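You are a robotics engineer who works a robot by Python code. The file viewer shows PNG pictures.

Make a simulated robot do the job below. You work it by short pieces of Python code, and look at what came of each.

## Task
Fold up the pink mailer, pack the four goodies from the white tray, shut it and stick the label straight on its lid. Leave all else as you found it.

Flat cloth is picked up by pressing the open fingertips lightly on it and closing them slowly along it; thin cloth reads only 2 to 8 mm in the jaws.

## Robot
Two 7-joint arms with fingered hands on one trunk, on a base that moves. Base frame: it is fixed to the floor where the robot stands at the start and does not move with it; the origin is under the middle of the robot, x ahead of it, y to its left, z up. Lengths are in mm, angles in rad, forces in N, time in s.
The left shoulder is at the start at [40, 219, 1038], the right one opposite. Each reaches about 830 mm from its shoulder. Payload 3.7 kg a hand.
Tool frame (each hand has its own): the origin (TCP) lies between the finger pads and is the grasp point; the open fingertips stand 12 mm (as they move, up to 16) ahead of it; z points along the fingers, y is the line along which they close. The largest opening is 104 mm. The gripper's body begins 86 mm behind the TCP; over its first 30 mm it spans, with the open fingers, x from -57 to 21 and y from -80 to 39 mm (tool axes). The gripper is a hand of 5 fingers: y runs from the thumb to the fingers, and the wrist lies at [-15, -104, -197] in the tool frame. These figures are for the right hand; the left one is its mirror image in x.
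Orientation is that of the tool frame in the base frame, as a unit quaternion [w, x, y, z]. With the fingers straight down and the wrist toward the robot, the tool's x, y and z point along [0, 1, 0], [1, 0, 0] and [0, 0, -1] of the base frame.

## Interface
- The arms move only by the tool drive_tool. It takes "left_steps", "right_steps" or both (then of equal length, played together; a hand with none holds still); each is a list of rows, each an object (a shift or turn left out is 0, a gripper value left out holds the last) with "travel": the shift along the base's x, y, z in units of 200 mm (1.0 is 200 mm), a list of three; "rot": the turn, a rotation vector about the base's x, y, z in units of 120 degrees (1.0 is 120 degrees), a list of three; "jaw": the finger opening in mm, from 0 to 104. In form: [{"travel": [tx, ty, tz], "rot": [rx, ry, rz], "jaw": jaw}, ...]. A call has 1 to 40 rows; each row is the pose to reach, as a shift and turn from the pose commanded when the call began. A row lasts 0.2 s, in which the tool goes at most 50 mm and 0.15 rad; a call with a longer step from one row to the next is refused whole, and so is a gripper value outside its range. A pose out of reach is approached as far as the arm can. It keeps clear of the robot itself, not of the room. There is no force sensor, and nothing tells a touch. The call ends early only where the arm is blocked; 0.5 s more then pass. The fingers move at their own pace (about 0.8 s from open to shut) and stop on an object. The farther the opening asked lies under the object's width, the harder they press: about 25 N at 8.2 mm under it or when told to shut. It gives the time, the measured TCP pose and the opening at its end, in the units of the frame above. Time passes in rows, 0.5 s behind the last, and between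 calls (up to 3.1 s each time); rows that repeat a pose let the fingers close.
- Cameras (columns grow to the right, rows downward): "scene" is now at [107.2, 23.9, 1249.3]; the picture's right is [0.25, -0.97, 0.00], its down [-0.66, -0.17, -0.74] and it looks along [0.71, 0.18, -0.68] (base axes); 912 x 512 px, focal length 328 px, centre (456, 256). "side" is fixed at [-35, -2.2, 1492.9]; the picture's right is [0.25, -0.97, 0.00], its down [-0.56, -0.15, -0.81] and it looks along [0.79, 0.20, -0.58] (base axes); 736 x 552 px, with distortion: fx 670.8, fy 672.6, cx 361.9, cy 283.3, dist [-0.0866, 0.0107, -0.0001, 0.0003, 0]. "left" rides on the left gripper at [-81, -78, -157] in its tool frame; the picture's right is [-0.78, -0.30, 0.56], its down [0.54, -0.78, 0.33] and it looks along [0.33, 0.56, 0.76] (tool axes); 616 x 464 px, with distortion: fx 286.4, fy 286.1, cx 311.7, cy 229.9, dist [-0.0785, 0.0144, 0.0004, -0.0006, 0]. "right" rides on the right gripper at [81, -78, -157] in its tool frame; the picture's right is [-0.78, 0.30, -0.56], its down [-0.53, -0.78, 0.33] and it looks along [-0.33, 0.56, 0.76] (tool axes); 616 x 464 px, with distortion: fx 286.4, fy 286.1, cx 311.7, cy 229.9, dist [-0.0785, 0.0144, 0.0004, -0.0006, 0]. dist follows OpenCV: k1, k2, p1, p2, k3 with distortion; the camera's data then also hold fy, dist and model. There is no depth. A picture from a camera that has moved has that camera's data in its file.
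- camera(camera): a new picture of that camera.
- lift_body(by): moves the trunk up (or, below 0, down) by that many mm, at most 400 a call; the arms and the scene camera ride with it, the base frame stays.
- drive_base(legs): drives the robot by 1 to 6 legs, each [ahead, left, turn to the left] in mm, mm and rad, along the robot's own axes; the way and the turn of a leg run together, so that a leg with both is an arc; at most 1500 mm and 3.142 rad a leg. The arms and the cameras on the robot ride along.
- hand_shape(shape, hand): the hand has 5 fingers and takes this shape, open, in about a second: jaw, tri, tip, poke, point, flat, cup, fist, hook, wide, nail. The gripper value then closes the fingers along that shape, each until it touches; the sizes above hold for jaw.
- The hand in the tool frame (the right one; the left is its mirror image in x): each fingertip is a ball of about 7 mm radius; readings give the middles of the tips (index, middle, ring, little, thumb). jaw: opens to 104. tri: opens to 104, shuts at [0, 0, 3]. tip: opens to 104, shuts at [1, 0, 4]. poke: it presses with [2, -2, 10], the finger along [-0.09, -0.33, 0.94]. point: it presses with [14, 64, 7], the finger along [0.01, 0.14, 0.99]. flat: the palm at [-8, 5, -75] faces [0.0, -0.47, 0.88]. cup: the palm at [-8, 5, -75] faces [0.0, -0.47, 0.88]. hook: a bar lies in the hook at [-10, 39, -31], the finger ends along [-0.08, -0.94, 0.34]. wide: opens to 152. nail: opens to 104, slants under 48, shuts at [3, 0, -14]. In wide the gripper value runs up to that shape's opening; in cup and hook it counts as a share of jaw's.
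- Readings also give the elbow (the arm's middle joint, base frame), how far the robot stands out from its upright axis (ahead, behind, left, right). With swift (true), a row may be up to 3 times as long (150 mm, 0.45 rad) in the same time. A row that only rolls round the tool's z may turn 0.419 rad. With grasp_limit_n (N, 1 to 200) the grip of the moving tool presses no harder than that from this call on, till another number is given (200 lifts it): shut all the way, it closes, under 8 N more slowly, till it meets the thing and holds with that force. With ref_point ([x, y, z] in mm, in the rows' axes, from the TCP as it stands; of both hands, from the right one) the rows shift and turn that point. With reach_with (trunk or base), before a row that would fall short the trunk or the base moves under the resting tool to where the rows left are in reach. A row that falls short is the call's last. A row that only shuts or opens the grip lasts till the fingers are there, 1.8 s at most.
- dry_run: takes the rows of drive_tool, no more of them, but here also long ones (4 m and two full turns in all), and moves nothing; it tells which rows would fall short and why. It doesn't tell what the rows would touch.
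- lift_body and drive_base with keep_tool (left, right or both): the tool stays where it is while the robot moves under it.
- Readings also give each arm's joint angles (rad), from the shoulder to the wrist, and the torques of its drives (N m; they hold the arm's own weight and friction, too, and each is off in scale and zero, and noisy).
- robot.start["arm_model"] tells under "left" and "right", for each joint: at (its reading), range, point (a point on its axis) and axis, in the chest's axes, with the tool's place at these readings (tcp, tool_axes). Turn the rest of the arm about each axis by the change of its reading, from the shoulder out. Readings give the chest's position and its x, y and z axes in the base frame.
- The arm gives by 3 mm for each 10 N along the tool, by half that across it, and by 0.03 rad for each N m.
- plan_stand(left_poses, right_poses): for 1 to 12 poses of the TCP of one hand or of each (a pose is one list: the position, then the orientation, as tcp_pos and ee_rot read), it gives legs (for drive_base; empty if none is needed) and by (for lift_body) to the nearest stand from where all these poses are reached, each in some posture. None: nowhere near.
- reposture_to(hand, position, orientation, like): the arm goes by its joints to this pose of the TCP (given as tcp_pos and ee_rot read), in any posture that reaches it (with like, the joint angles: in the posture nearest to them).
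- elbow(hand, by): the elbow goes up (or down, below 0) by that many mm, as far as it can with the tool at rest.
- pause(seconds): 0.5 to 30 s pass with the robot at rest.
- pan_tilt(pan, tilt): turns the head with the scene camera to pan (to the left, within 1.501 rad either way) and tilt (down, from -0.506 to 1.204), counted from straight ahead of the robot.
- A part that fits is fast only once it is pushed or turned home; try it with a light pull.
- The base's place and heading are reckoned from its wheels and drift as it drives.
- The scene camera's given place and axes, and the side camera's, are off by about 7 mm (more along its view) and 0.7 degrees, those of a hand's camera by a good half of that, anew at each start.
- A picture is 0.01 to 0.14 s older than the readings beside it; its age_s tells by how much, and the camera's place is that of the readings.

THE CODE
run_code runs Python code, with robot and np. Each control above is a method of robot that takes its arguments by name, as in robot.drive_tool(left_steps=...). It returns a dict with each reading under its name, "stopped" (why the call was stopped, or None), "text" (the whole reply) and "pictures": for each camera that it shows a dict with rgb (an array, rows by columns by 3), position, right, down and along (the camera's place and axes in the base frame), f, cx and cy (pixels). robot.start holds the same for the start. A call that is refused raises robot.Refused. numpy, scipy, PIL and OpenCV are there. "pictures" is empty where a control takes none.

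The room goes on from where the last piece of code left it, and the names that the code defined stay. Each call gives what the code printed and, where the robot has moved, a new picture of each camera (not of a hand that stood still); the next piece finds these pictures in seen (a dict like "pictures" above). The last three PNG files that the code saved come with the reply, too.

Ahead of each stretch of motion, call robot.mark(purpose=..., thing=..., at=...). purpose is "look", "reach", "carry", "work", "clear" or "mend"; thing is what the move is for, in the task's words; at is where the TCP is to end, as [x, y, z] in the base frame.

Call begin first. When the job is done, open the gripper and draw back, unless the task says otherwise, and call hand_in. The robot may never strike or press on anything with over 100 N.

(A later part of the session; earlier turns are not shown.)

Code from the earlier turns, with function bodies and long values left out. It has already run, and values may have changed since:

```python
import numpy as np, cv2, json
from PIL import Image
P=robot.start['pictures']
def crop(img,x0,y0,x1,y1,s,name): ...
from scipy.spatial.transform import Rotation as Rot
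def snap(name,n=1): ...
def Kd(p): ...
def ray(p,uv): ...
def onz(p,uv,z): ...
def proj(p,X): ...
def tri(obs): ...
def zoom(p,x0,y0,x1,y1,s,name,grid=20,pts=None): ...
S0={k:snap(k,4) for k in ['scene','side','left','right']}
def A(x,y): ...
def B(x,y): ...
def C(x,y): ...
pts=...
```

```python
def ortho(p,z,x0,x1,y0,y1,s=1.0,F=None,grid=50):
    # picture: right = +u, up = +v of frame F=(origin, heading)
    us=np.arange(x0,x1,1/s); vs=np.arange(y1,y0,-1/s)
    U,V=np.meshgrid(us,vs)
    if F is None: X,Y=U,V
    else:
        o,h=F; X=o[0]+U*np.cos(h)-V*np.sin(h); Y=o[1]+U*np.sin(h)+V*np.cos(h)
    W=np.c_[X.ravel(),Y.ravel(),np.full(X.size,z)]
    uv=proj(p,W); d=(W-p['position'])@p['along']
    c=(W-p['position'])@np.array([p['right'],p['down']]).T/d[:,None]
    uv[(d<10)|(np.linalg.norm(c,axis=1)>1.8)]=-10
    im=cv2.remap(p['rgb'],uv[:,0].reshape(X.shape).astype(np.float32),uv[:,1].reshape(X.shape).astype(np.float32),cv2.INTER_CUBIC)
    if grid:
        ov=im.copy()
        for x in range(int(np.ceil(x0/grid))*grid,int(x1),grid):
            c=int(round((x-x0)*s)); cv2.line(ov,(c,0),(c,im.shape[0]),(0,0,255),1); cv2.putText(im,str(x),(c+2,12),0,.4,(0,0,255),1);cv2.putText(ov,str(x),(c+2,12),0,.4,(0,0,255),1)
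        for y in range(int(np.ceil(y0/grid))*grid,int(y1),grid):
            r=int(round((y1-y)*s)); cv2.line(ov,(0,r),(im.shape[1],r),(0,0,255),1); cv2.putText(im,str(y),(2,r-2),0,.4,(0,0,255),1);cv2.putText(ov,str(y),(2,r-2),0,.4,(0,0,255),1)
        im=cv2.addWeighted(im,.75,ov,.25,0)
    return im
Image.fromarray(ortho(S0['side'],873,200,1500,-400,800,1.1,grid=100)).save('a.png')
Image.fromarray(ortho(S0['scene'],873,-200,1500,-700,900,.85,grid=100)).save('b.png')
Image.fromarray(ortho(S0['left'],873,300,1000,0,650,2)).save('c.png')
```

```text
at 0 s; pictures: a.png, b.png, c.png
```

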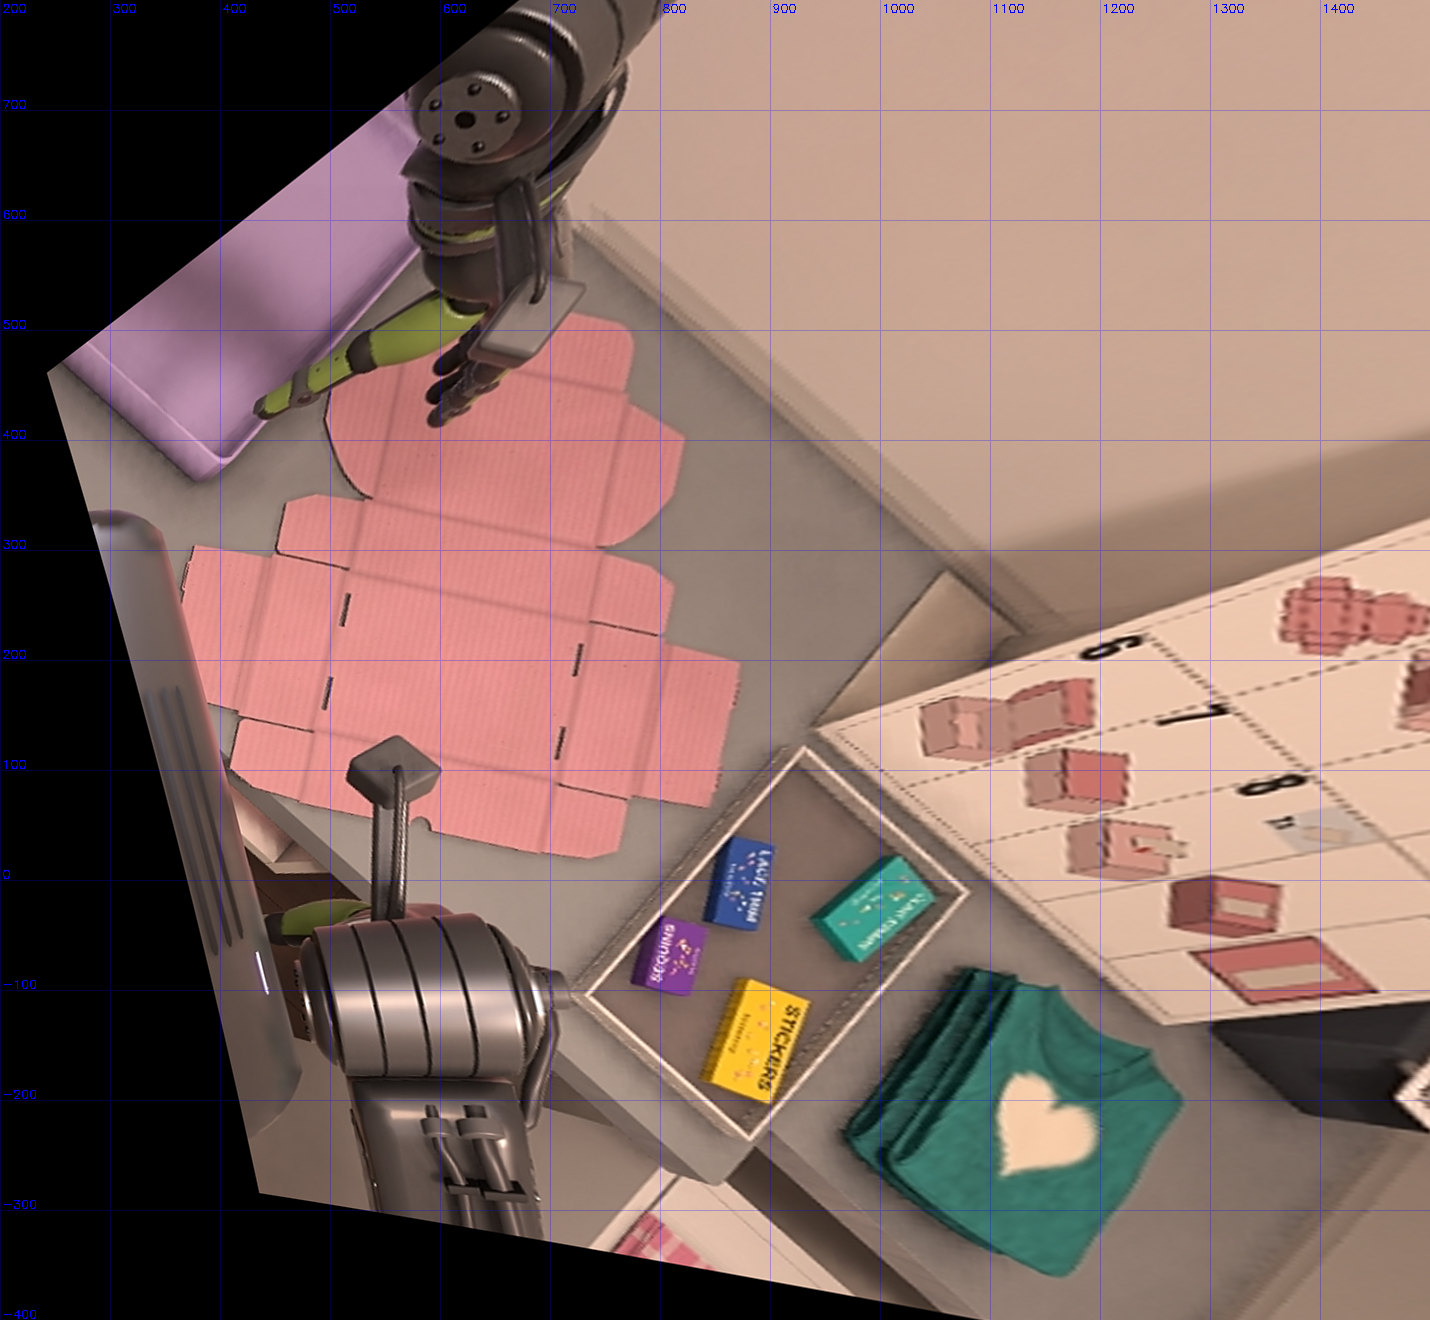

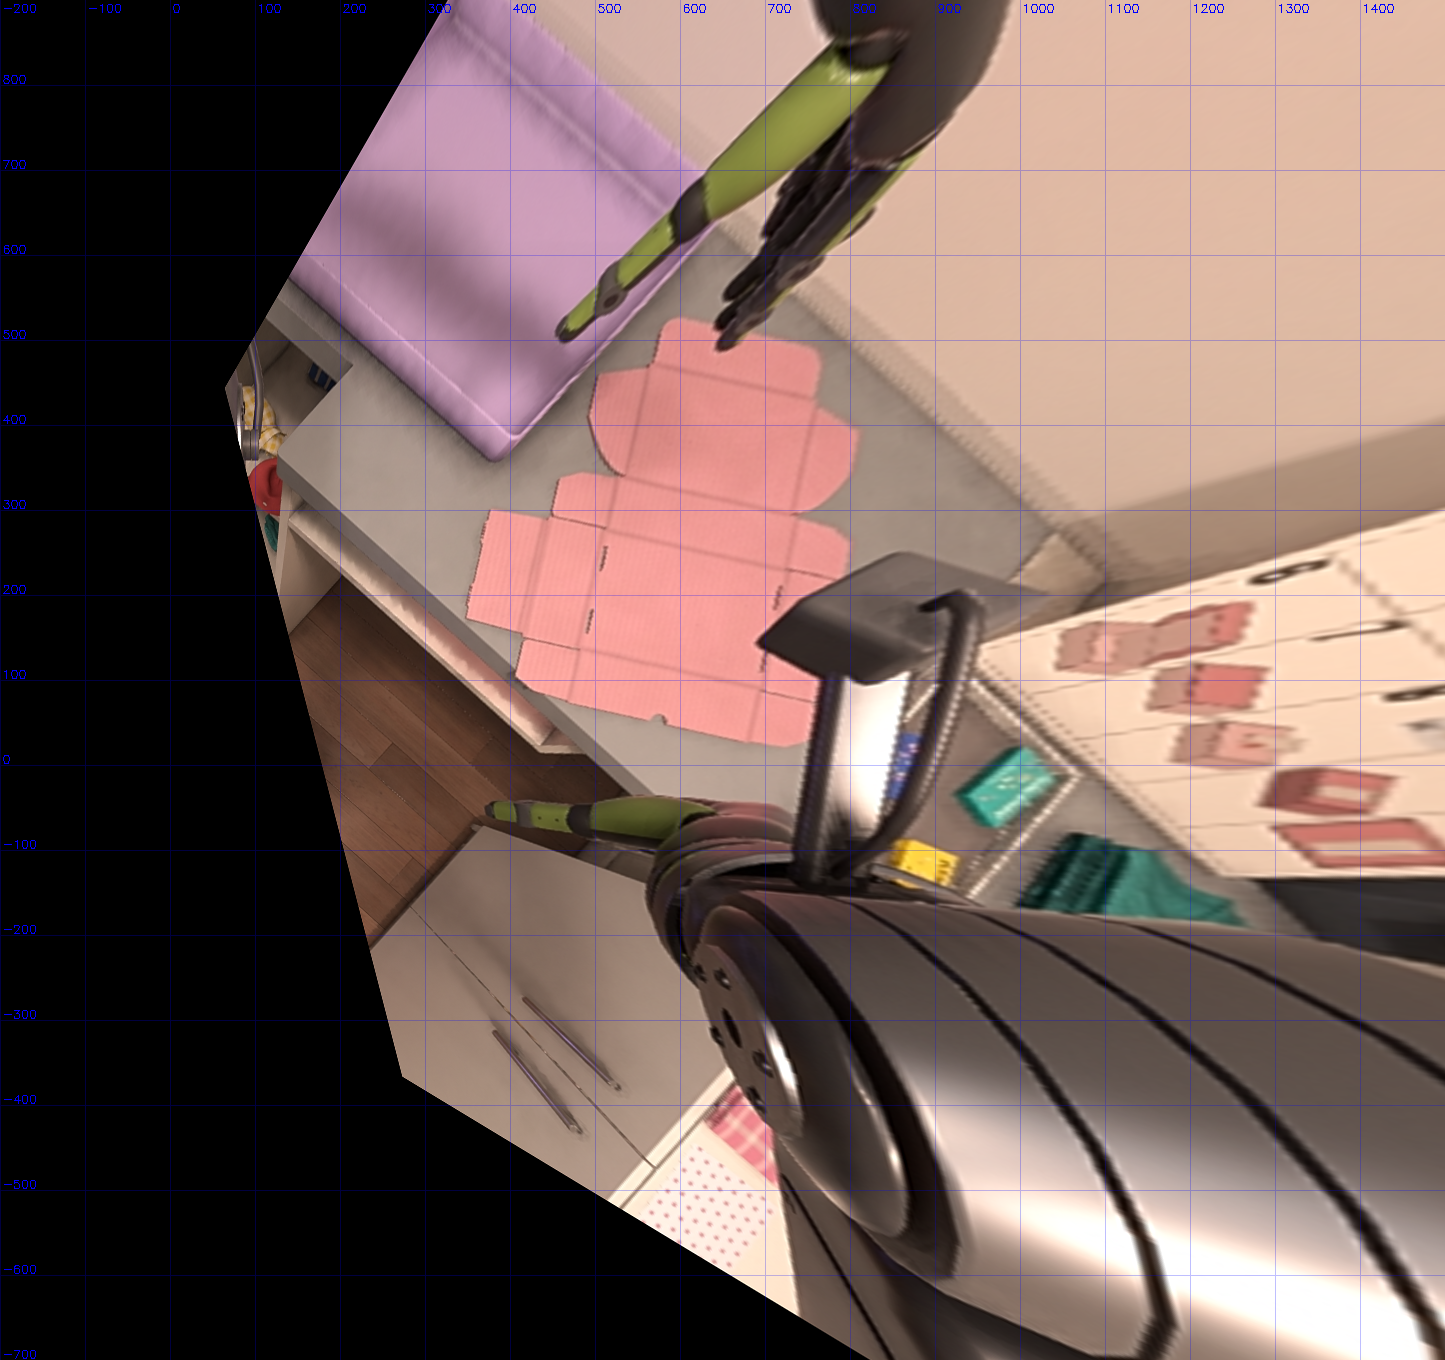

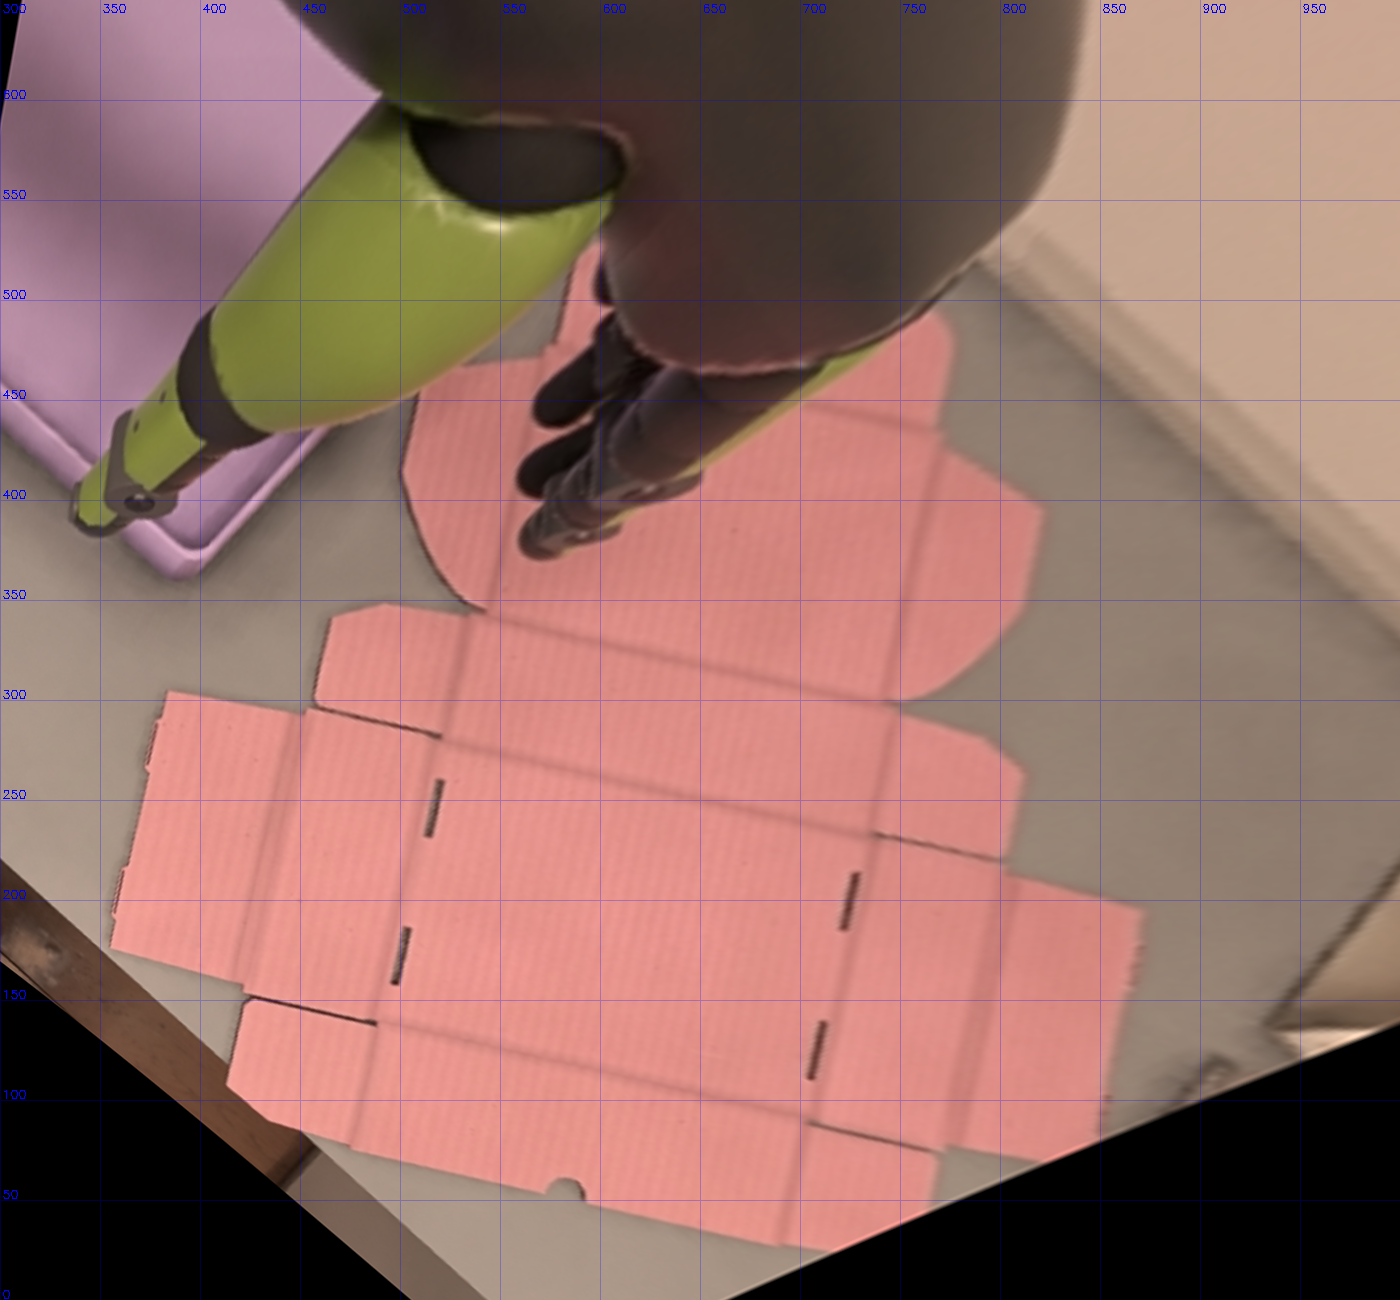

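```python
Image.fromarray(ortho(S0['scene'],0,-400,1600,-1100,1000,.65,grid=100)).save('a.png')
Image.fromarray(ortho(S0['right'],0,-600,1400,-1100,1000,.65,grid=100)).save('b.png')
Image.fromarray(ortho(S0['left'],0,-600,1400,-1100,1000,.65,grid=100)).save('c.png')
```

```text
at 0 s; pictures: a.png, b.png, c.png
```

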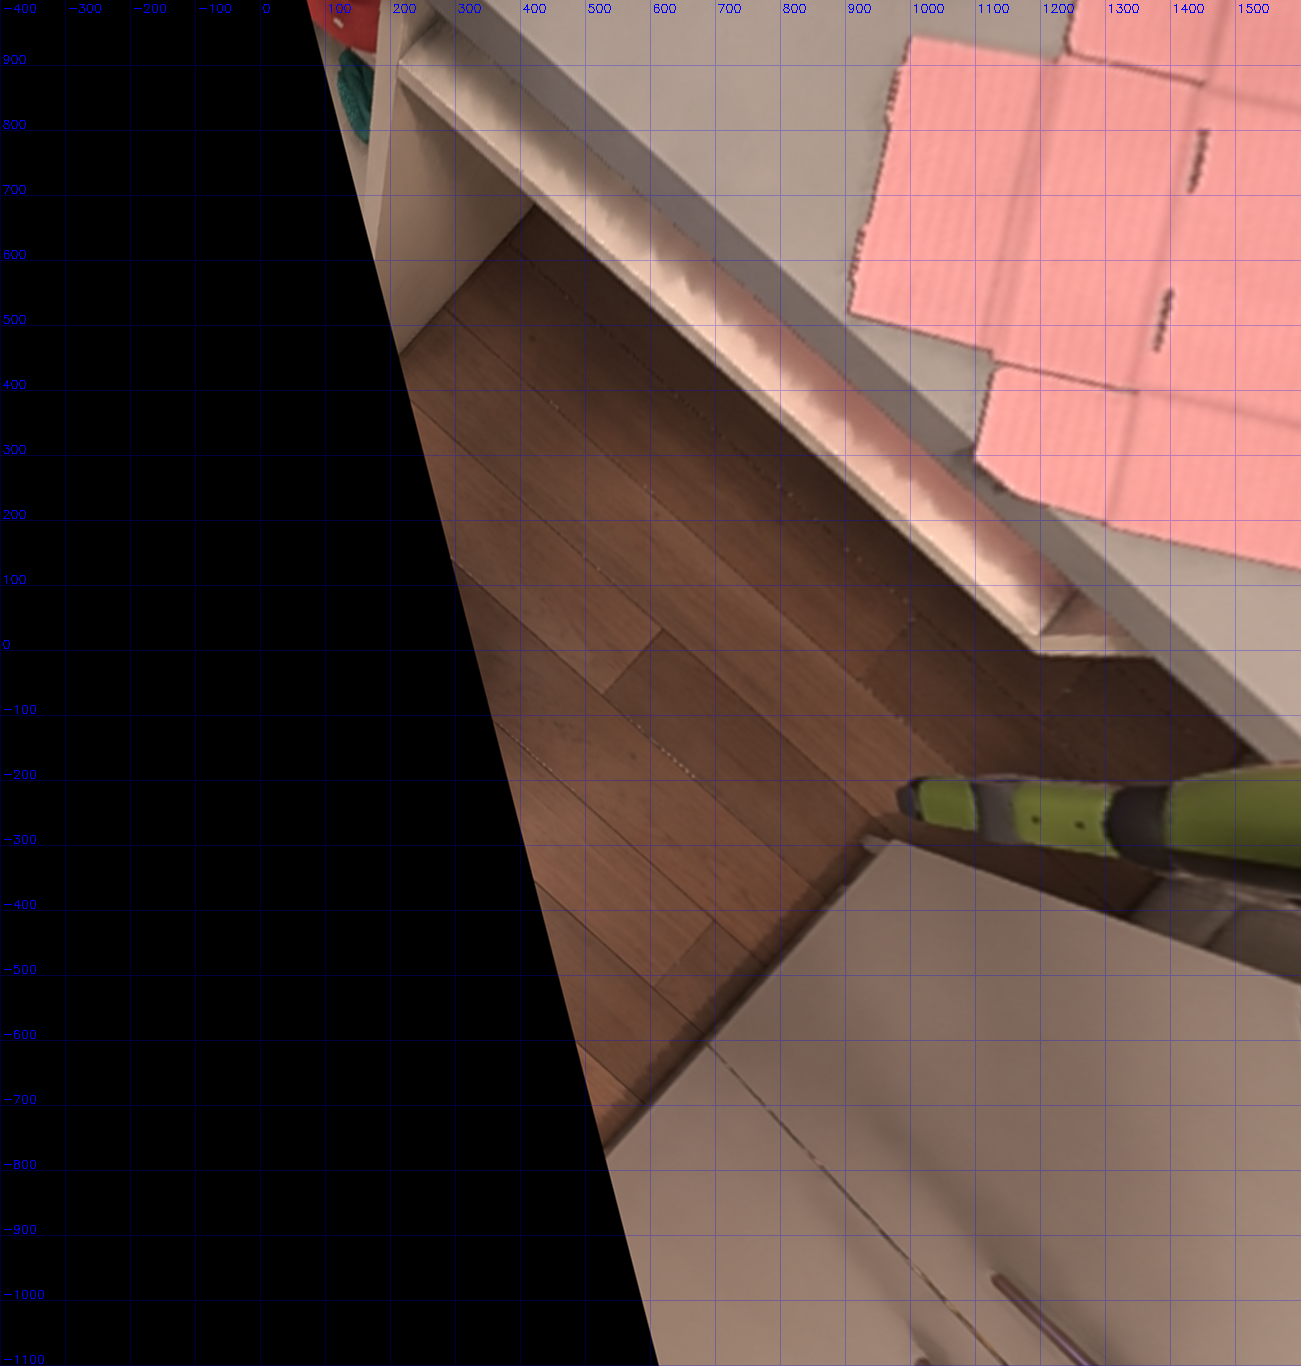

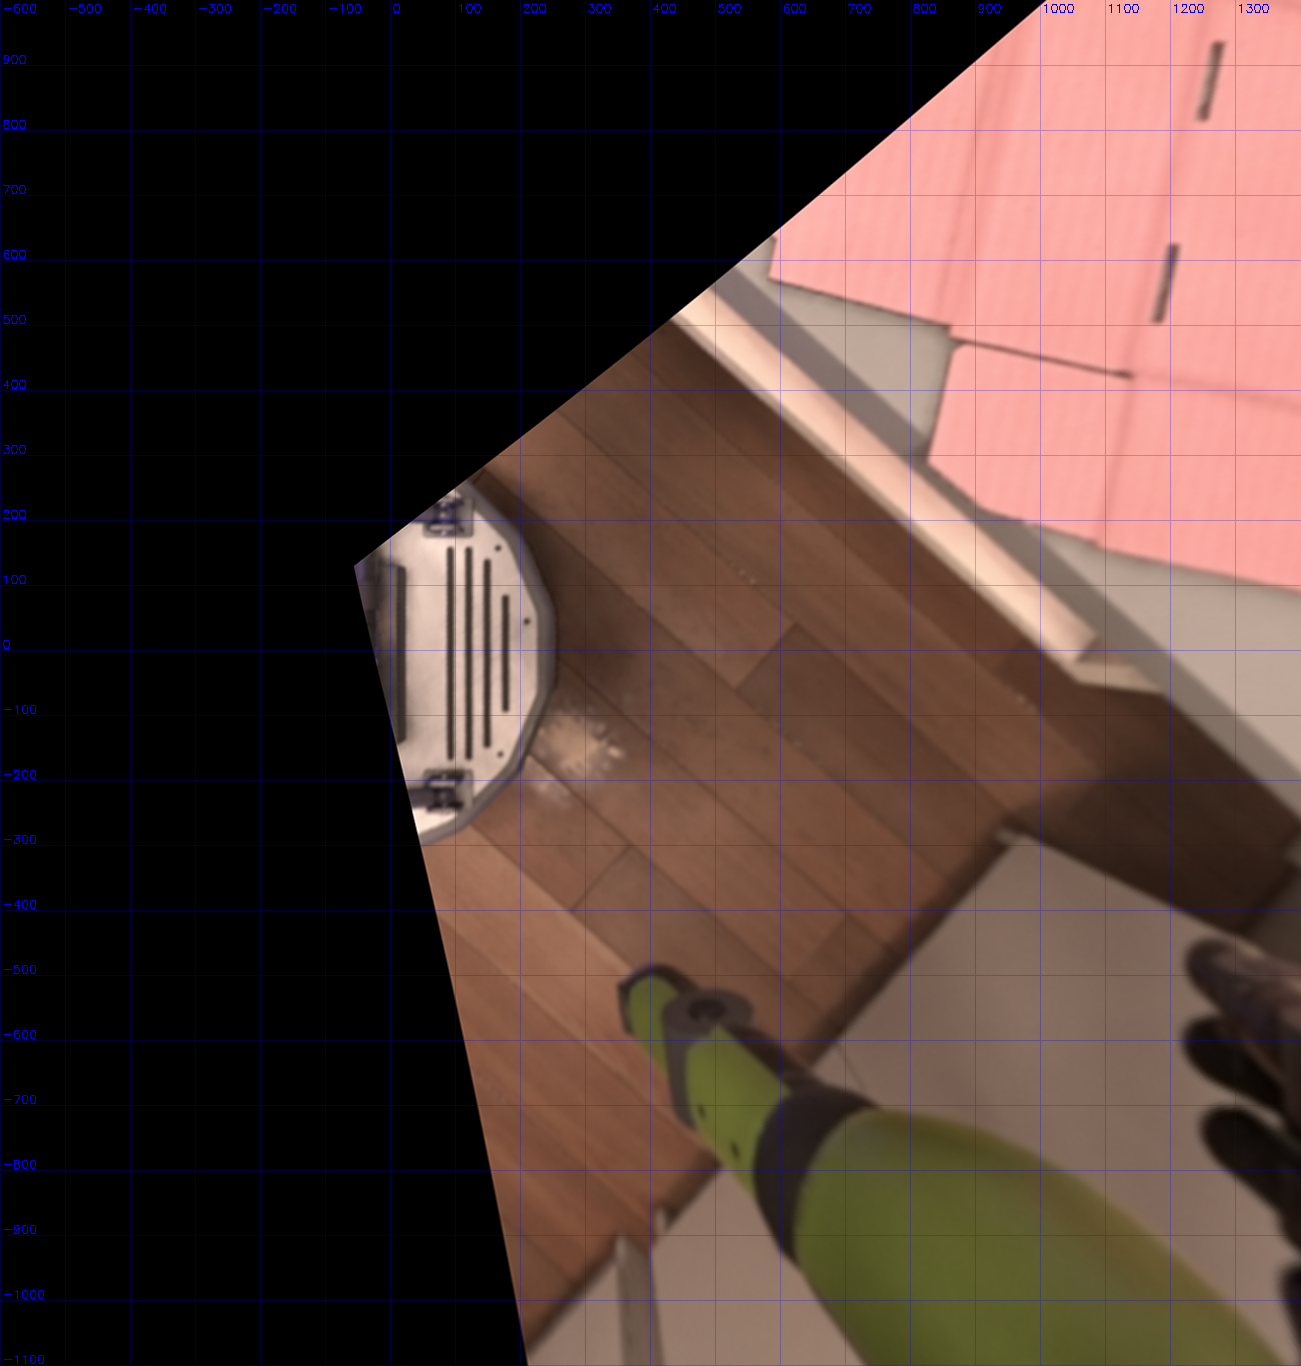

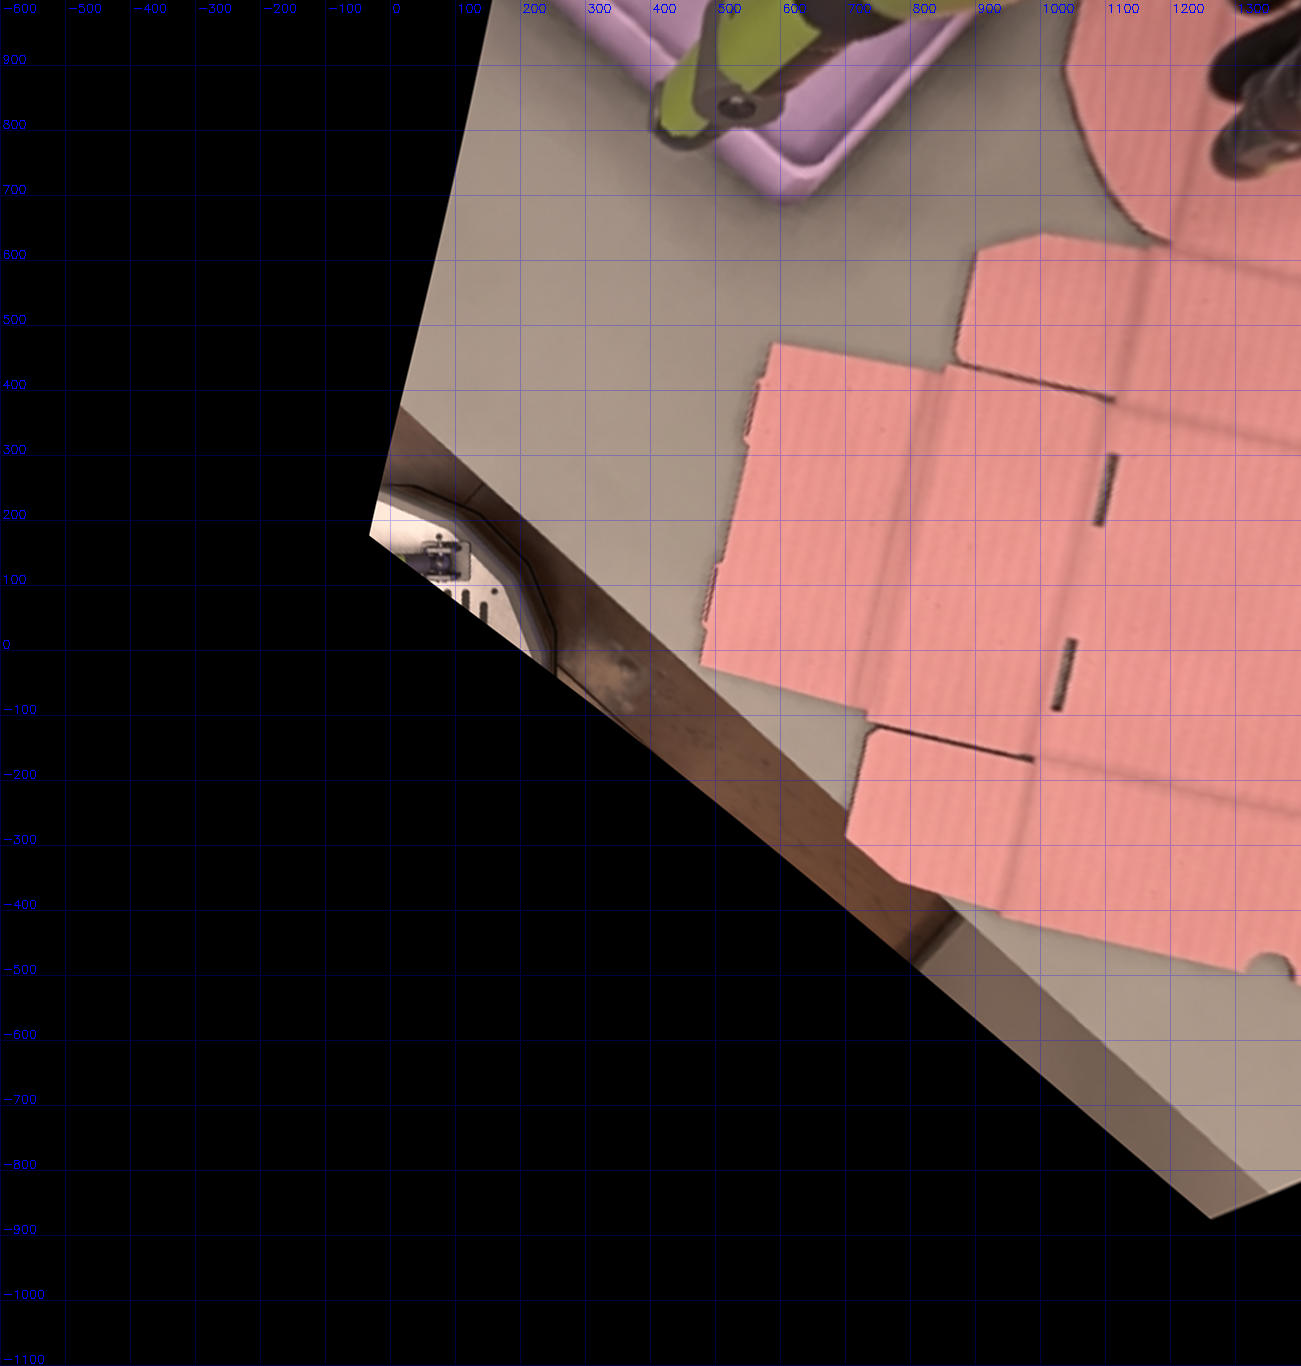

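```python
from scipy.optimize import least_squares
def D_(x,y): return np.array([270+x/5-.5,140+y/5-.5])
side=dict(dR1=(548,84),dR2=(655,115),eBR=(850,142),inRB=(1053,87),inRF=(1357,173),eFR1=(1432,313),eFR2=(1443,358),wFR=(1415,436),nR=(1316,621),wFL=(1163,893),eFL2=(1085,999),eFL1=(1008,1046),inLB=(286,984),eBL1=(289,742),eBL2=(305,676),dL2=(124,616),cBR=(875,266),cFR=(1247,378),cFL=(961,816),cBL=(540,650),sLB=(645,679),sLF=(862,763),sRF=(1146,358),sRB=(955,298))
left=dict(dR1=(216,493),dR2=(295,437),eBR=(426,321),inRB=(502,163),wFR=(1072,33),nR=(1205,190),nL=(1240,228),wFL=(1424,463),eFL2=(1500,595),eFL1=(1496,700),inLF=(1387,1068),inLB=(807,1219),eBL1=(574,1029),eBL2=(526,971),dL2=(362,1051),cBR=(541,354),cFR=(890,136),cFL=(1162,577),cBL=(665,792),sLB=(768,733),sLF=(1021,623),sRF=(800,199),sRB=(620,311))
scene=dict(dR1=(570,93),dR2=(655,111),eBR=(815,133),eFR1=(1287,238),eFR2=(1299,283),wFR=(1276,340),nR=(1195,474),nL=(1172,510),wFL=(1058,686),eFL2=(990,774),eFL1=(918,811),inLF=(626,921),inLB=(268,761),eBL1=(301,567),eBL2=(319,517),dL2=(168,471),cBR=(828,217),cFR=(1135,297),cFL=(884,622),cBL=(525,494),sLB=(614,515),sLF=(799,580),sRB=(895,239))
right=dict(inRF=(929,124),eFR1=(938,220),eFR2=(937,250),wFR=(900,282),nR=(800,359),nL=(769,381),wFL=(616,493),eFL2=(516,549),eFL1=(432,563),inLF=(59,572),cFR=(817,189),cFL=(480,366),cBL=(152,49),sLB=(248,124),sLF=(414,285),sRF=(762,137))
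OBS={'side':{k:A(*v) for k,v in side.items()},'left':{k:B(*v) for k,v in left.items()},'scene':{k:D_(*v) for k,v in scene.items()},'right':{k:C(*v) for k,v in right.items()}}
def Rq(q): return Rot.from_quat([q[1],q[2],q[3],q[0]]).as_matrix()
def tips(r,h): return np.array(r[h+'_tcp_pos'])+np.array(r[h+'_fingertips'])@Rq(r[h+'_ee_rot']).T
T={h:tips(robot.start,h) for h in ['left','right']}
def drawtips(p,Ts,box,s):
    x0,y0,x1,y1=box
    im=cv2.resize(p['rgb'][y0:y1,x0:x1],None,fx=s,fy=s,interpolation=cv2.INTER_CUBIC).copy()
    for X in Ts:
        d=(X-p['position'])@p['along']
        if d<20: continue
        u,v=proj(p,X)[0]
        cv2.circle(im,(int((u-x0+.5)*s),int((v-y0+.5)*s)),int(7*p['f']/d*s),(0,255,255),1)
    return im
def tile(ims,name,cols=2):
    H=max(i.shape[0] for i in ims);W=max(i.shape[1] for i in ims)
    rows=(len(ims)+cols-1)//cols
    out=np.zeros((rows*H,cols*W,3),np.uint8)
    for n,i in enumerate(ims): out[n//cols*H:n//cols*H+i.shape[0],n%cols*W:n%cols*W+i.shape[1]]=i
    Image.fromarray(out).save(name)
allT=np.r_[T['left'],T['right']]
tile([drawtips(S0['side'],allT,(100,310,220,440),5),drawtips(S0['scene'],allT,(220,130,340,260),5),drawtips(S0['scene'],allT,(520,230,640,360),5)],'a.png',3)
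tile([drawtips(S0['left'],allT,(220,170,390,400),4),drawtips(S0['right'],allT,(250,170,420,400),4)],'b.png',2)
zoom(S0['left'],400,170,600,320,8,'c.png')
```

```text
at 0 s; pictures: a.png, b.png, c.png
```

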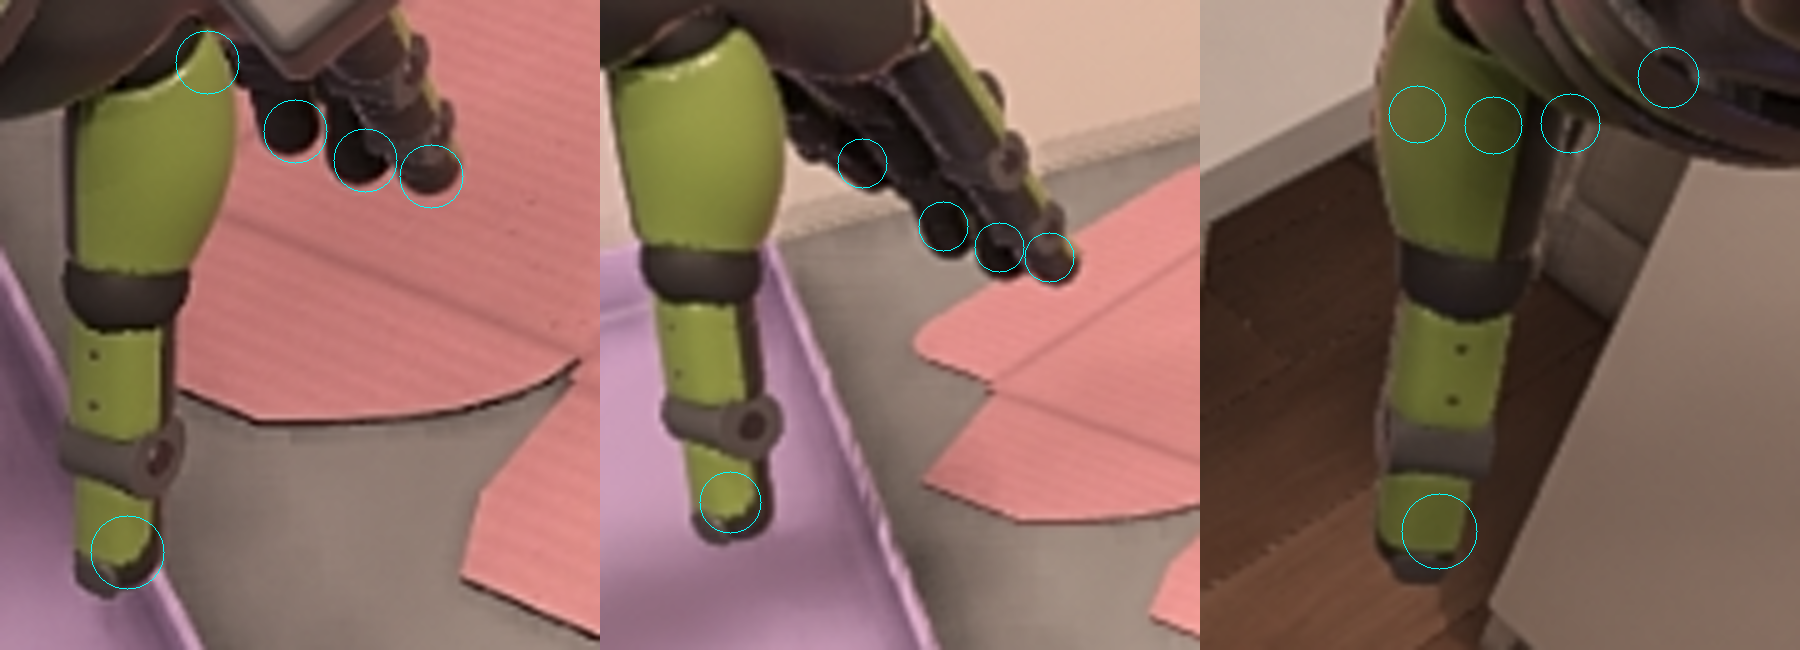

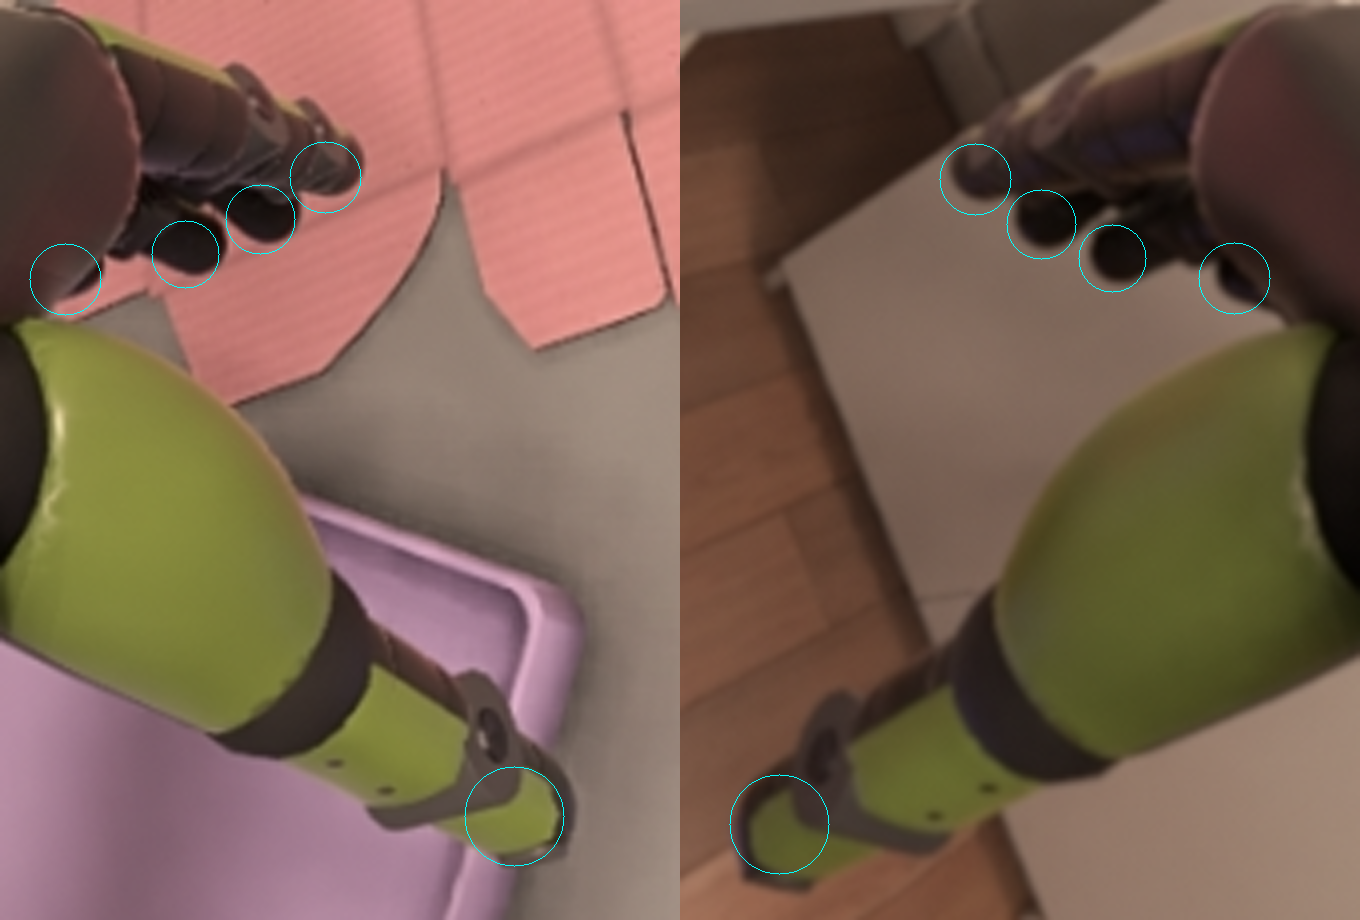

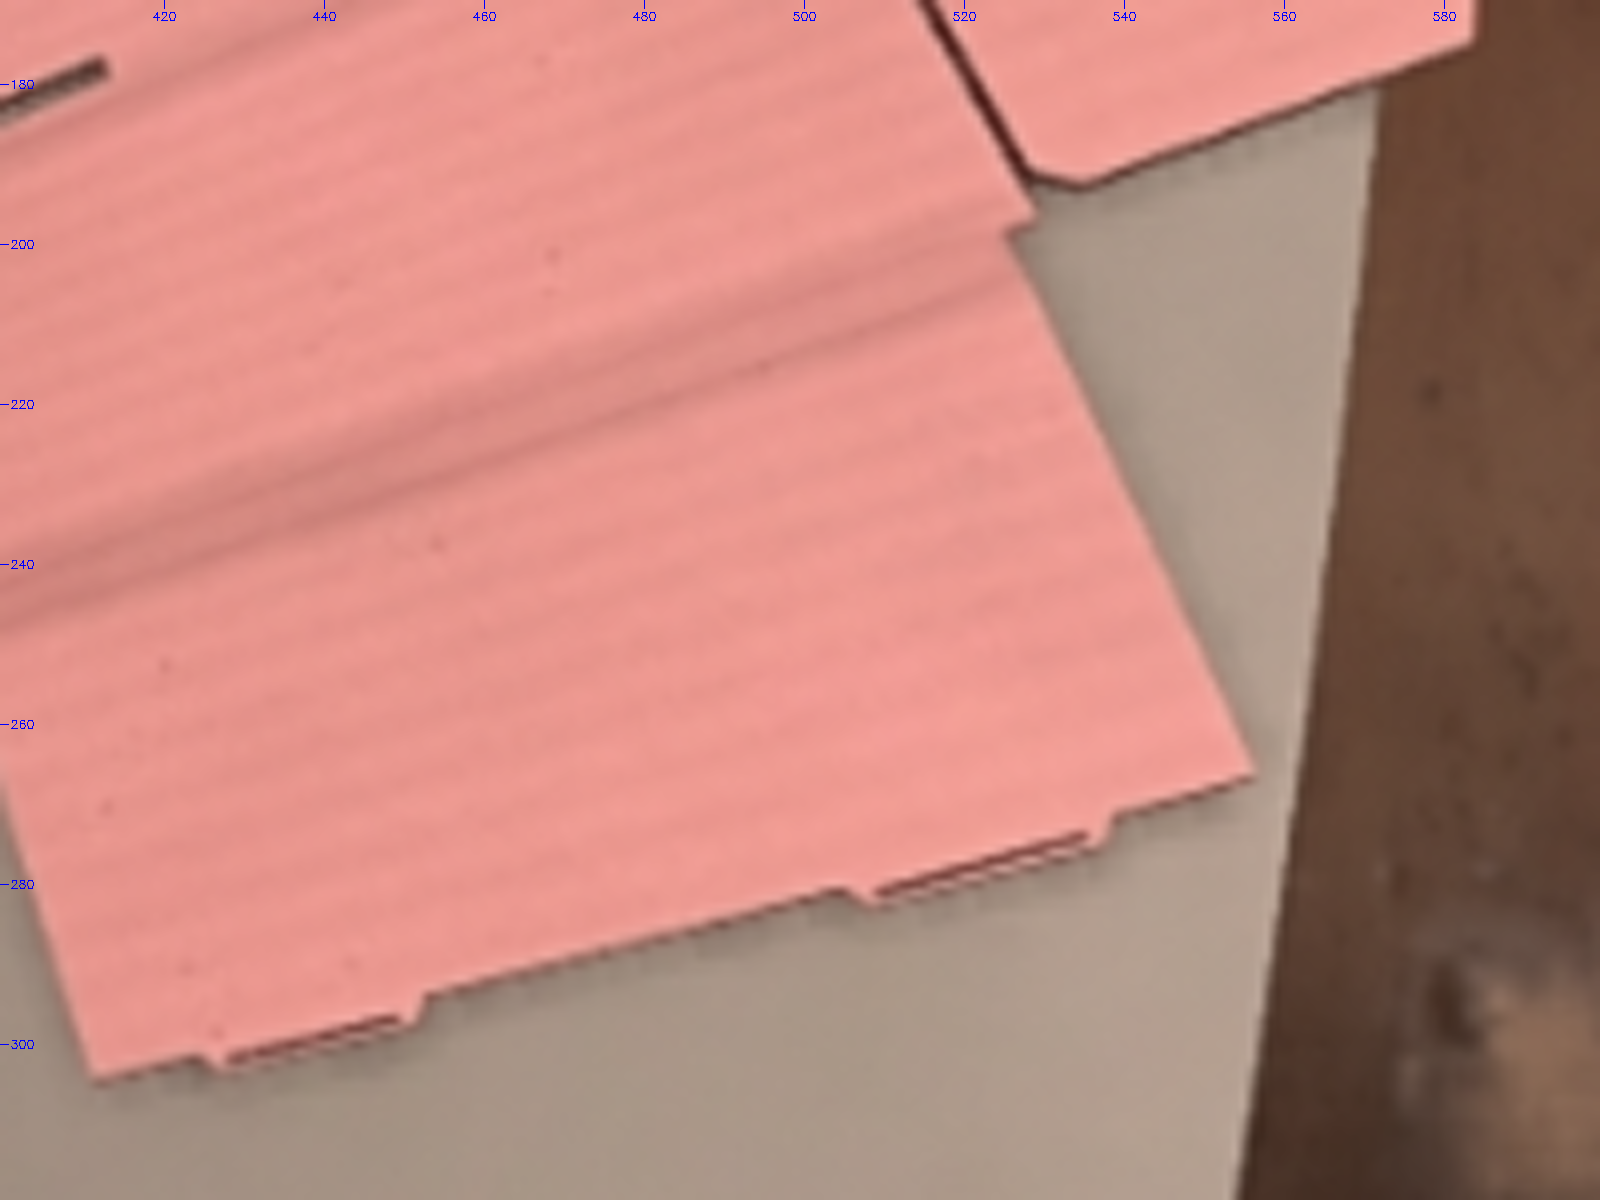

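```python
def Z(x0,y0,s,x,y): return np.array([x0+x/s-.5,y0+y/s-.5])
FT=[('side',T['left'][0],Z(100,310,5,430,166)),('side',T['left'][1],Z(100,310,5,357,152)),('side',T['left'][2],Z(100,310,5,290,127)),('side',T['left'][4],Z(100,310,5,118,555)),
('scene',T['left'][0],Z(220,130,5,452,262)),('scene',T['left'][1],Z(220,130,5,402,255)),('scene',T['left'][2],Z(220,130,5,345,234)),('scene',T['left'][4],Z(220,130,5,133,505)),('scene',T['right'][4],Z(520,230,5,224,540)),
('left',T['left'][0],Z(220,170,4,331,163)),('left',T['left'][1],Z(220,170,4,267,211)),('left',T['left'][2],Z(220,170,4,192,243)),('left',T['left'][4],Z(220,170,4,524,812)),
('right',T['right'][0],Z(250,170,4,300,167)),('right',T['right'][1],Z(250,170,4,366,217)),('right',T['right'][2],Z(250,170,4,438,253)),('right',T['right'][4],Z(250,170,4,103,833))]
def corr(p,c):
    # c: shift (camera axes, mm) and turn (camera axes, rad)
    R=np.array([p['right'],p['down'],p['along']]).T
    q=dict(p); q['position']=np.array(p['position'])+R@c[:3]
    R2=R@Rot.from_rotvec(c[3:]).as_matrix(); q['right'],q['down'],q['along']=R2.T
    return q
cams=['side','scene','left','right']
names=sorted({k for c in OBS for k in OBS[c]})
X0=np.array([tri([(S0[c],OBS[c][k]) for c in cams if k in OBS[c]])[0] for k in names])
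basepts=['cBR','cFR','cFL','cBL','sLB','sLF','sRF','sRB']
def res(x,flat=False):
    cs={c:corr(S0[c],x[6*i:6*i+6]) for i,c in enumerate(cams)}
    X=x[25:].reshape(-1,3); r=[]
    for i,c in enumerate(cams):
        s=1 if i<2 else .6
        r+=list(x[6*i:6*i+3]/(5*s))+list(x[6*i+3:6*i+6]/(.008*s))
        ks=list(OBS[c]); r+=list(((proj(cs[c],X[[names.index(k) for k in ks]])-np.array([OBS[c][k] for k in ks]))/.35).ravel())
    for c,Xt,uv in FT:
        d=np.linalg.norm(Xt-cs[c]['position']); r+=list((proj(cs[c],Xt)[0]-uv)*d/cs[c]['f']/2.)
    for k in (names if flat else basepts): r.append((X[names.index(k),2]-x[24])/.4)
    return np.array(r)
for flat in (False,True):
    sol=least_squares(res,np.r_[np.zeros(24),873,X0.ravel()],args=(flat,),loss='soft_l1',x_scale='jac')
    print('flat',flat,'cost',sol.cost,'z',sol.x[24], np.sqrt(np.linalg.inv(sol.jac.T@sol.jac)[24,24]))
    for i,c in enumerate(cams): print(c,sol.x[6*i:6*i+3].round(1),np.degrees(sol.x[6*i+3:6*i+6]).round(2))
    XB=dict(zip(names,sol.x[25:].reshape(-1,3)))
    if not flat:
        for k in names: print(k,XB[k].round(1))
        CORR={c:sol.x[6*i:6*i+6] for i,c in enumerate(cams)}
```

```text
flat False cost 37.15013495967998 z 863.8118860678801 2.544890842028043
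side [-5.1  3.7  8.9] [0.13 0.3  0.  ]
scene [ 3.1 -1.2 -3.1] [ 0.07 -0.15 -0.21]
left [-1.5  0.  -0.1] [-0.48 -0.1  -0.17]
right [-1.4  1.   3.4] [-0.18  0.13 -0.1 ]
cBL [524.8 286.1 863.8]
cBR [746.5 237.7 863.8]
cFL [492.7 138.  863.7]
cFR [715.6  89.3 863.8]
dL2 [505.1 424.1 862.3]
dR1 [834.2 405.5 862.5]
dR2 [821.5 353.2 864.4]
eBL1 [470.6 348.5 860.2]
eBL2 [497.1 355.6 861.1]
eBR [827.3 270.9 861.1]
eFL1 [416.4 105.5 862.8]
eFL2 [437.3  88.  862.9]
eFR1 [765.7  28.8 867.8]
eFR2 [740.5  21.2 867.4]
inLB [385.5 309.3 860.8]
inLF [355.7 176.1 862.6]
inRB [882.9 199.2 864.5]
inRF [858.6  67.3 860.1]
nL [578.5  52.  863. ]
nR [601.3  47.  863. ]
sLB [521.8 249.2 863.9]
sLF [505.4 173.  863.8]
sRB [735.1 202.9 863.8]
sRF [718.5 126.8 863.9]
wFL [479.7  74.  862.9]
wFR [697.1  26.8 865. ]
flat True cost 44.04618207832901 z 862.2274046842225 2.501194393033161
side [-3.7  2.5  8.5] [0.03 0.21 0.08]
scene [ 4.3 -1.7 -3.4] [-0.04 -0.29 -0.1 ]
left [-1.2 -0.3 -0. ] [-0.6  -0.13 -0.14]
right [-1.4  0.8  3.9] [-0.26  0.06 -0.12]
at 0 s; pictures: none, as the robot has not moved
```

```python
SC={c:corr(S0[c],CORR[c]) for c in cams}
RL=Rq(robot.start['left_ee_rot']); pL=np.array(robot.start['left_tcp_pos'])
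for n,a,b,c in [('DIP',(433,122),(450,222),(318,130)),('PIP',(407,88),(410,163),(258,103)),('tIP',(158,460),(153,425),(490,730)),('tring',(127,295),(103,272),(300,668))]:
    X,r=tri([(SC['side'],Z(100,310,5,*a)),(SC['scene'],Z(220,130,5,*b)),(SC['left'],Z(220,170,4,*c))]); print(n,((X-pL)@RL).round(1),r)
ZD=861
e=onz(SC['scene'],[(131,463),(552,252),(134,360)],ZD); print(e)
hd=np.arctan2(*(e[1]-e[0])[1::-1]); print(np.degrees(hd))
e2=onz(SC['left'],[B(1507,0),B(1378,1280)],ZD); print(e2,np.degrees(np.arctan2(*(e2[0]-e2[1])[1::-1])))
FD=(np.zeros(2),np.radians(-40.7))
Image.fromarray(ortho(SC['side'],ZD,-100,1300,250,1000,1.1,F=FD)).save('a.png')
cb=np.mean([XB[k] for k in ['cBR','cFR','cFL','cBL']],0); va=XB['cBR']+XB['cFR']-XB['cFL']-XB['cBL']; hb=np.arctan2(va[1],va[0]); print(cb,np.degrees(hb))
Image.fromarray(ortho(SC['left'],863.5,-280,280,-160,360,2.7,F=(cb,hb),grid=20)).save('b.png')
Image.fromarray(ortho(SC['scene'],863.5,-280,280,-160,360,2.7,F=(cb,hb),grid=20)).save('c.png')
```

```text
DIP [-11.5  56.  -11.2] [array([0.4, 0.9]), array([-0.3, -0.1]), array([-1. , -0.6])]
PIP [-14.4  45.5 -33.1] [array([ 0.3, -2. ]), array([-0.1,  0.4]), array([1.6, 1.8])]
tIP [ -8.1 -50.9 -16.7] [array([-0.1, -0.1]), array([-0.1,  0.1]), array([ 0.1, -0.2])]
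tring [ -4.9 -42.5 -49.8] [array([ 0.2, -0.2]), array([-0.4,  0.2]), array([-0.1, -0.3])]
[[123.52170758 374.74666327 861.        ]
 [573.58937383 -35.36538266 861.        ]
 [216.85880507 484.15901263 861.        ]]
-42.340504515979326
[[593.74151619 -41.31825038 861.        ]
 [318.16545565 204.0892857  861.        ]] -41.6858822854085
[620.50452157 188.1301438  862.27138245] -12.315982780316572
at 0 s; pictures: a.png, b.png, c.png
```

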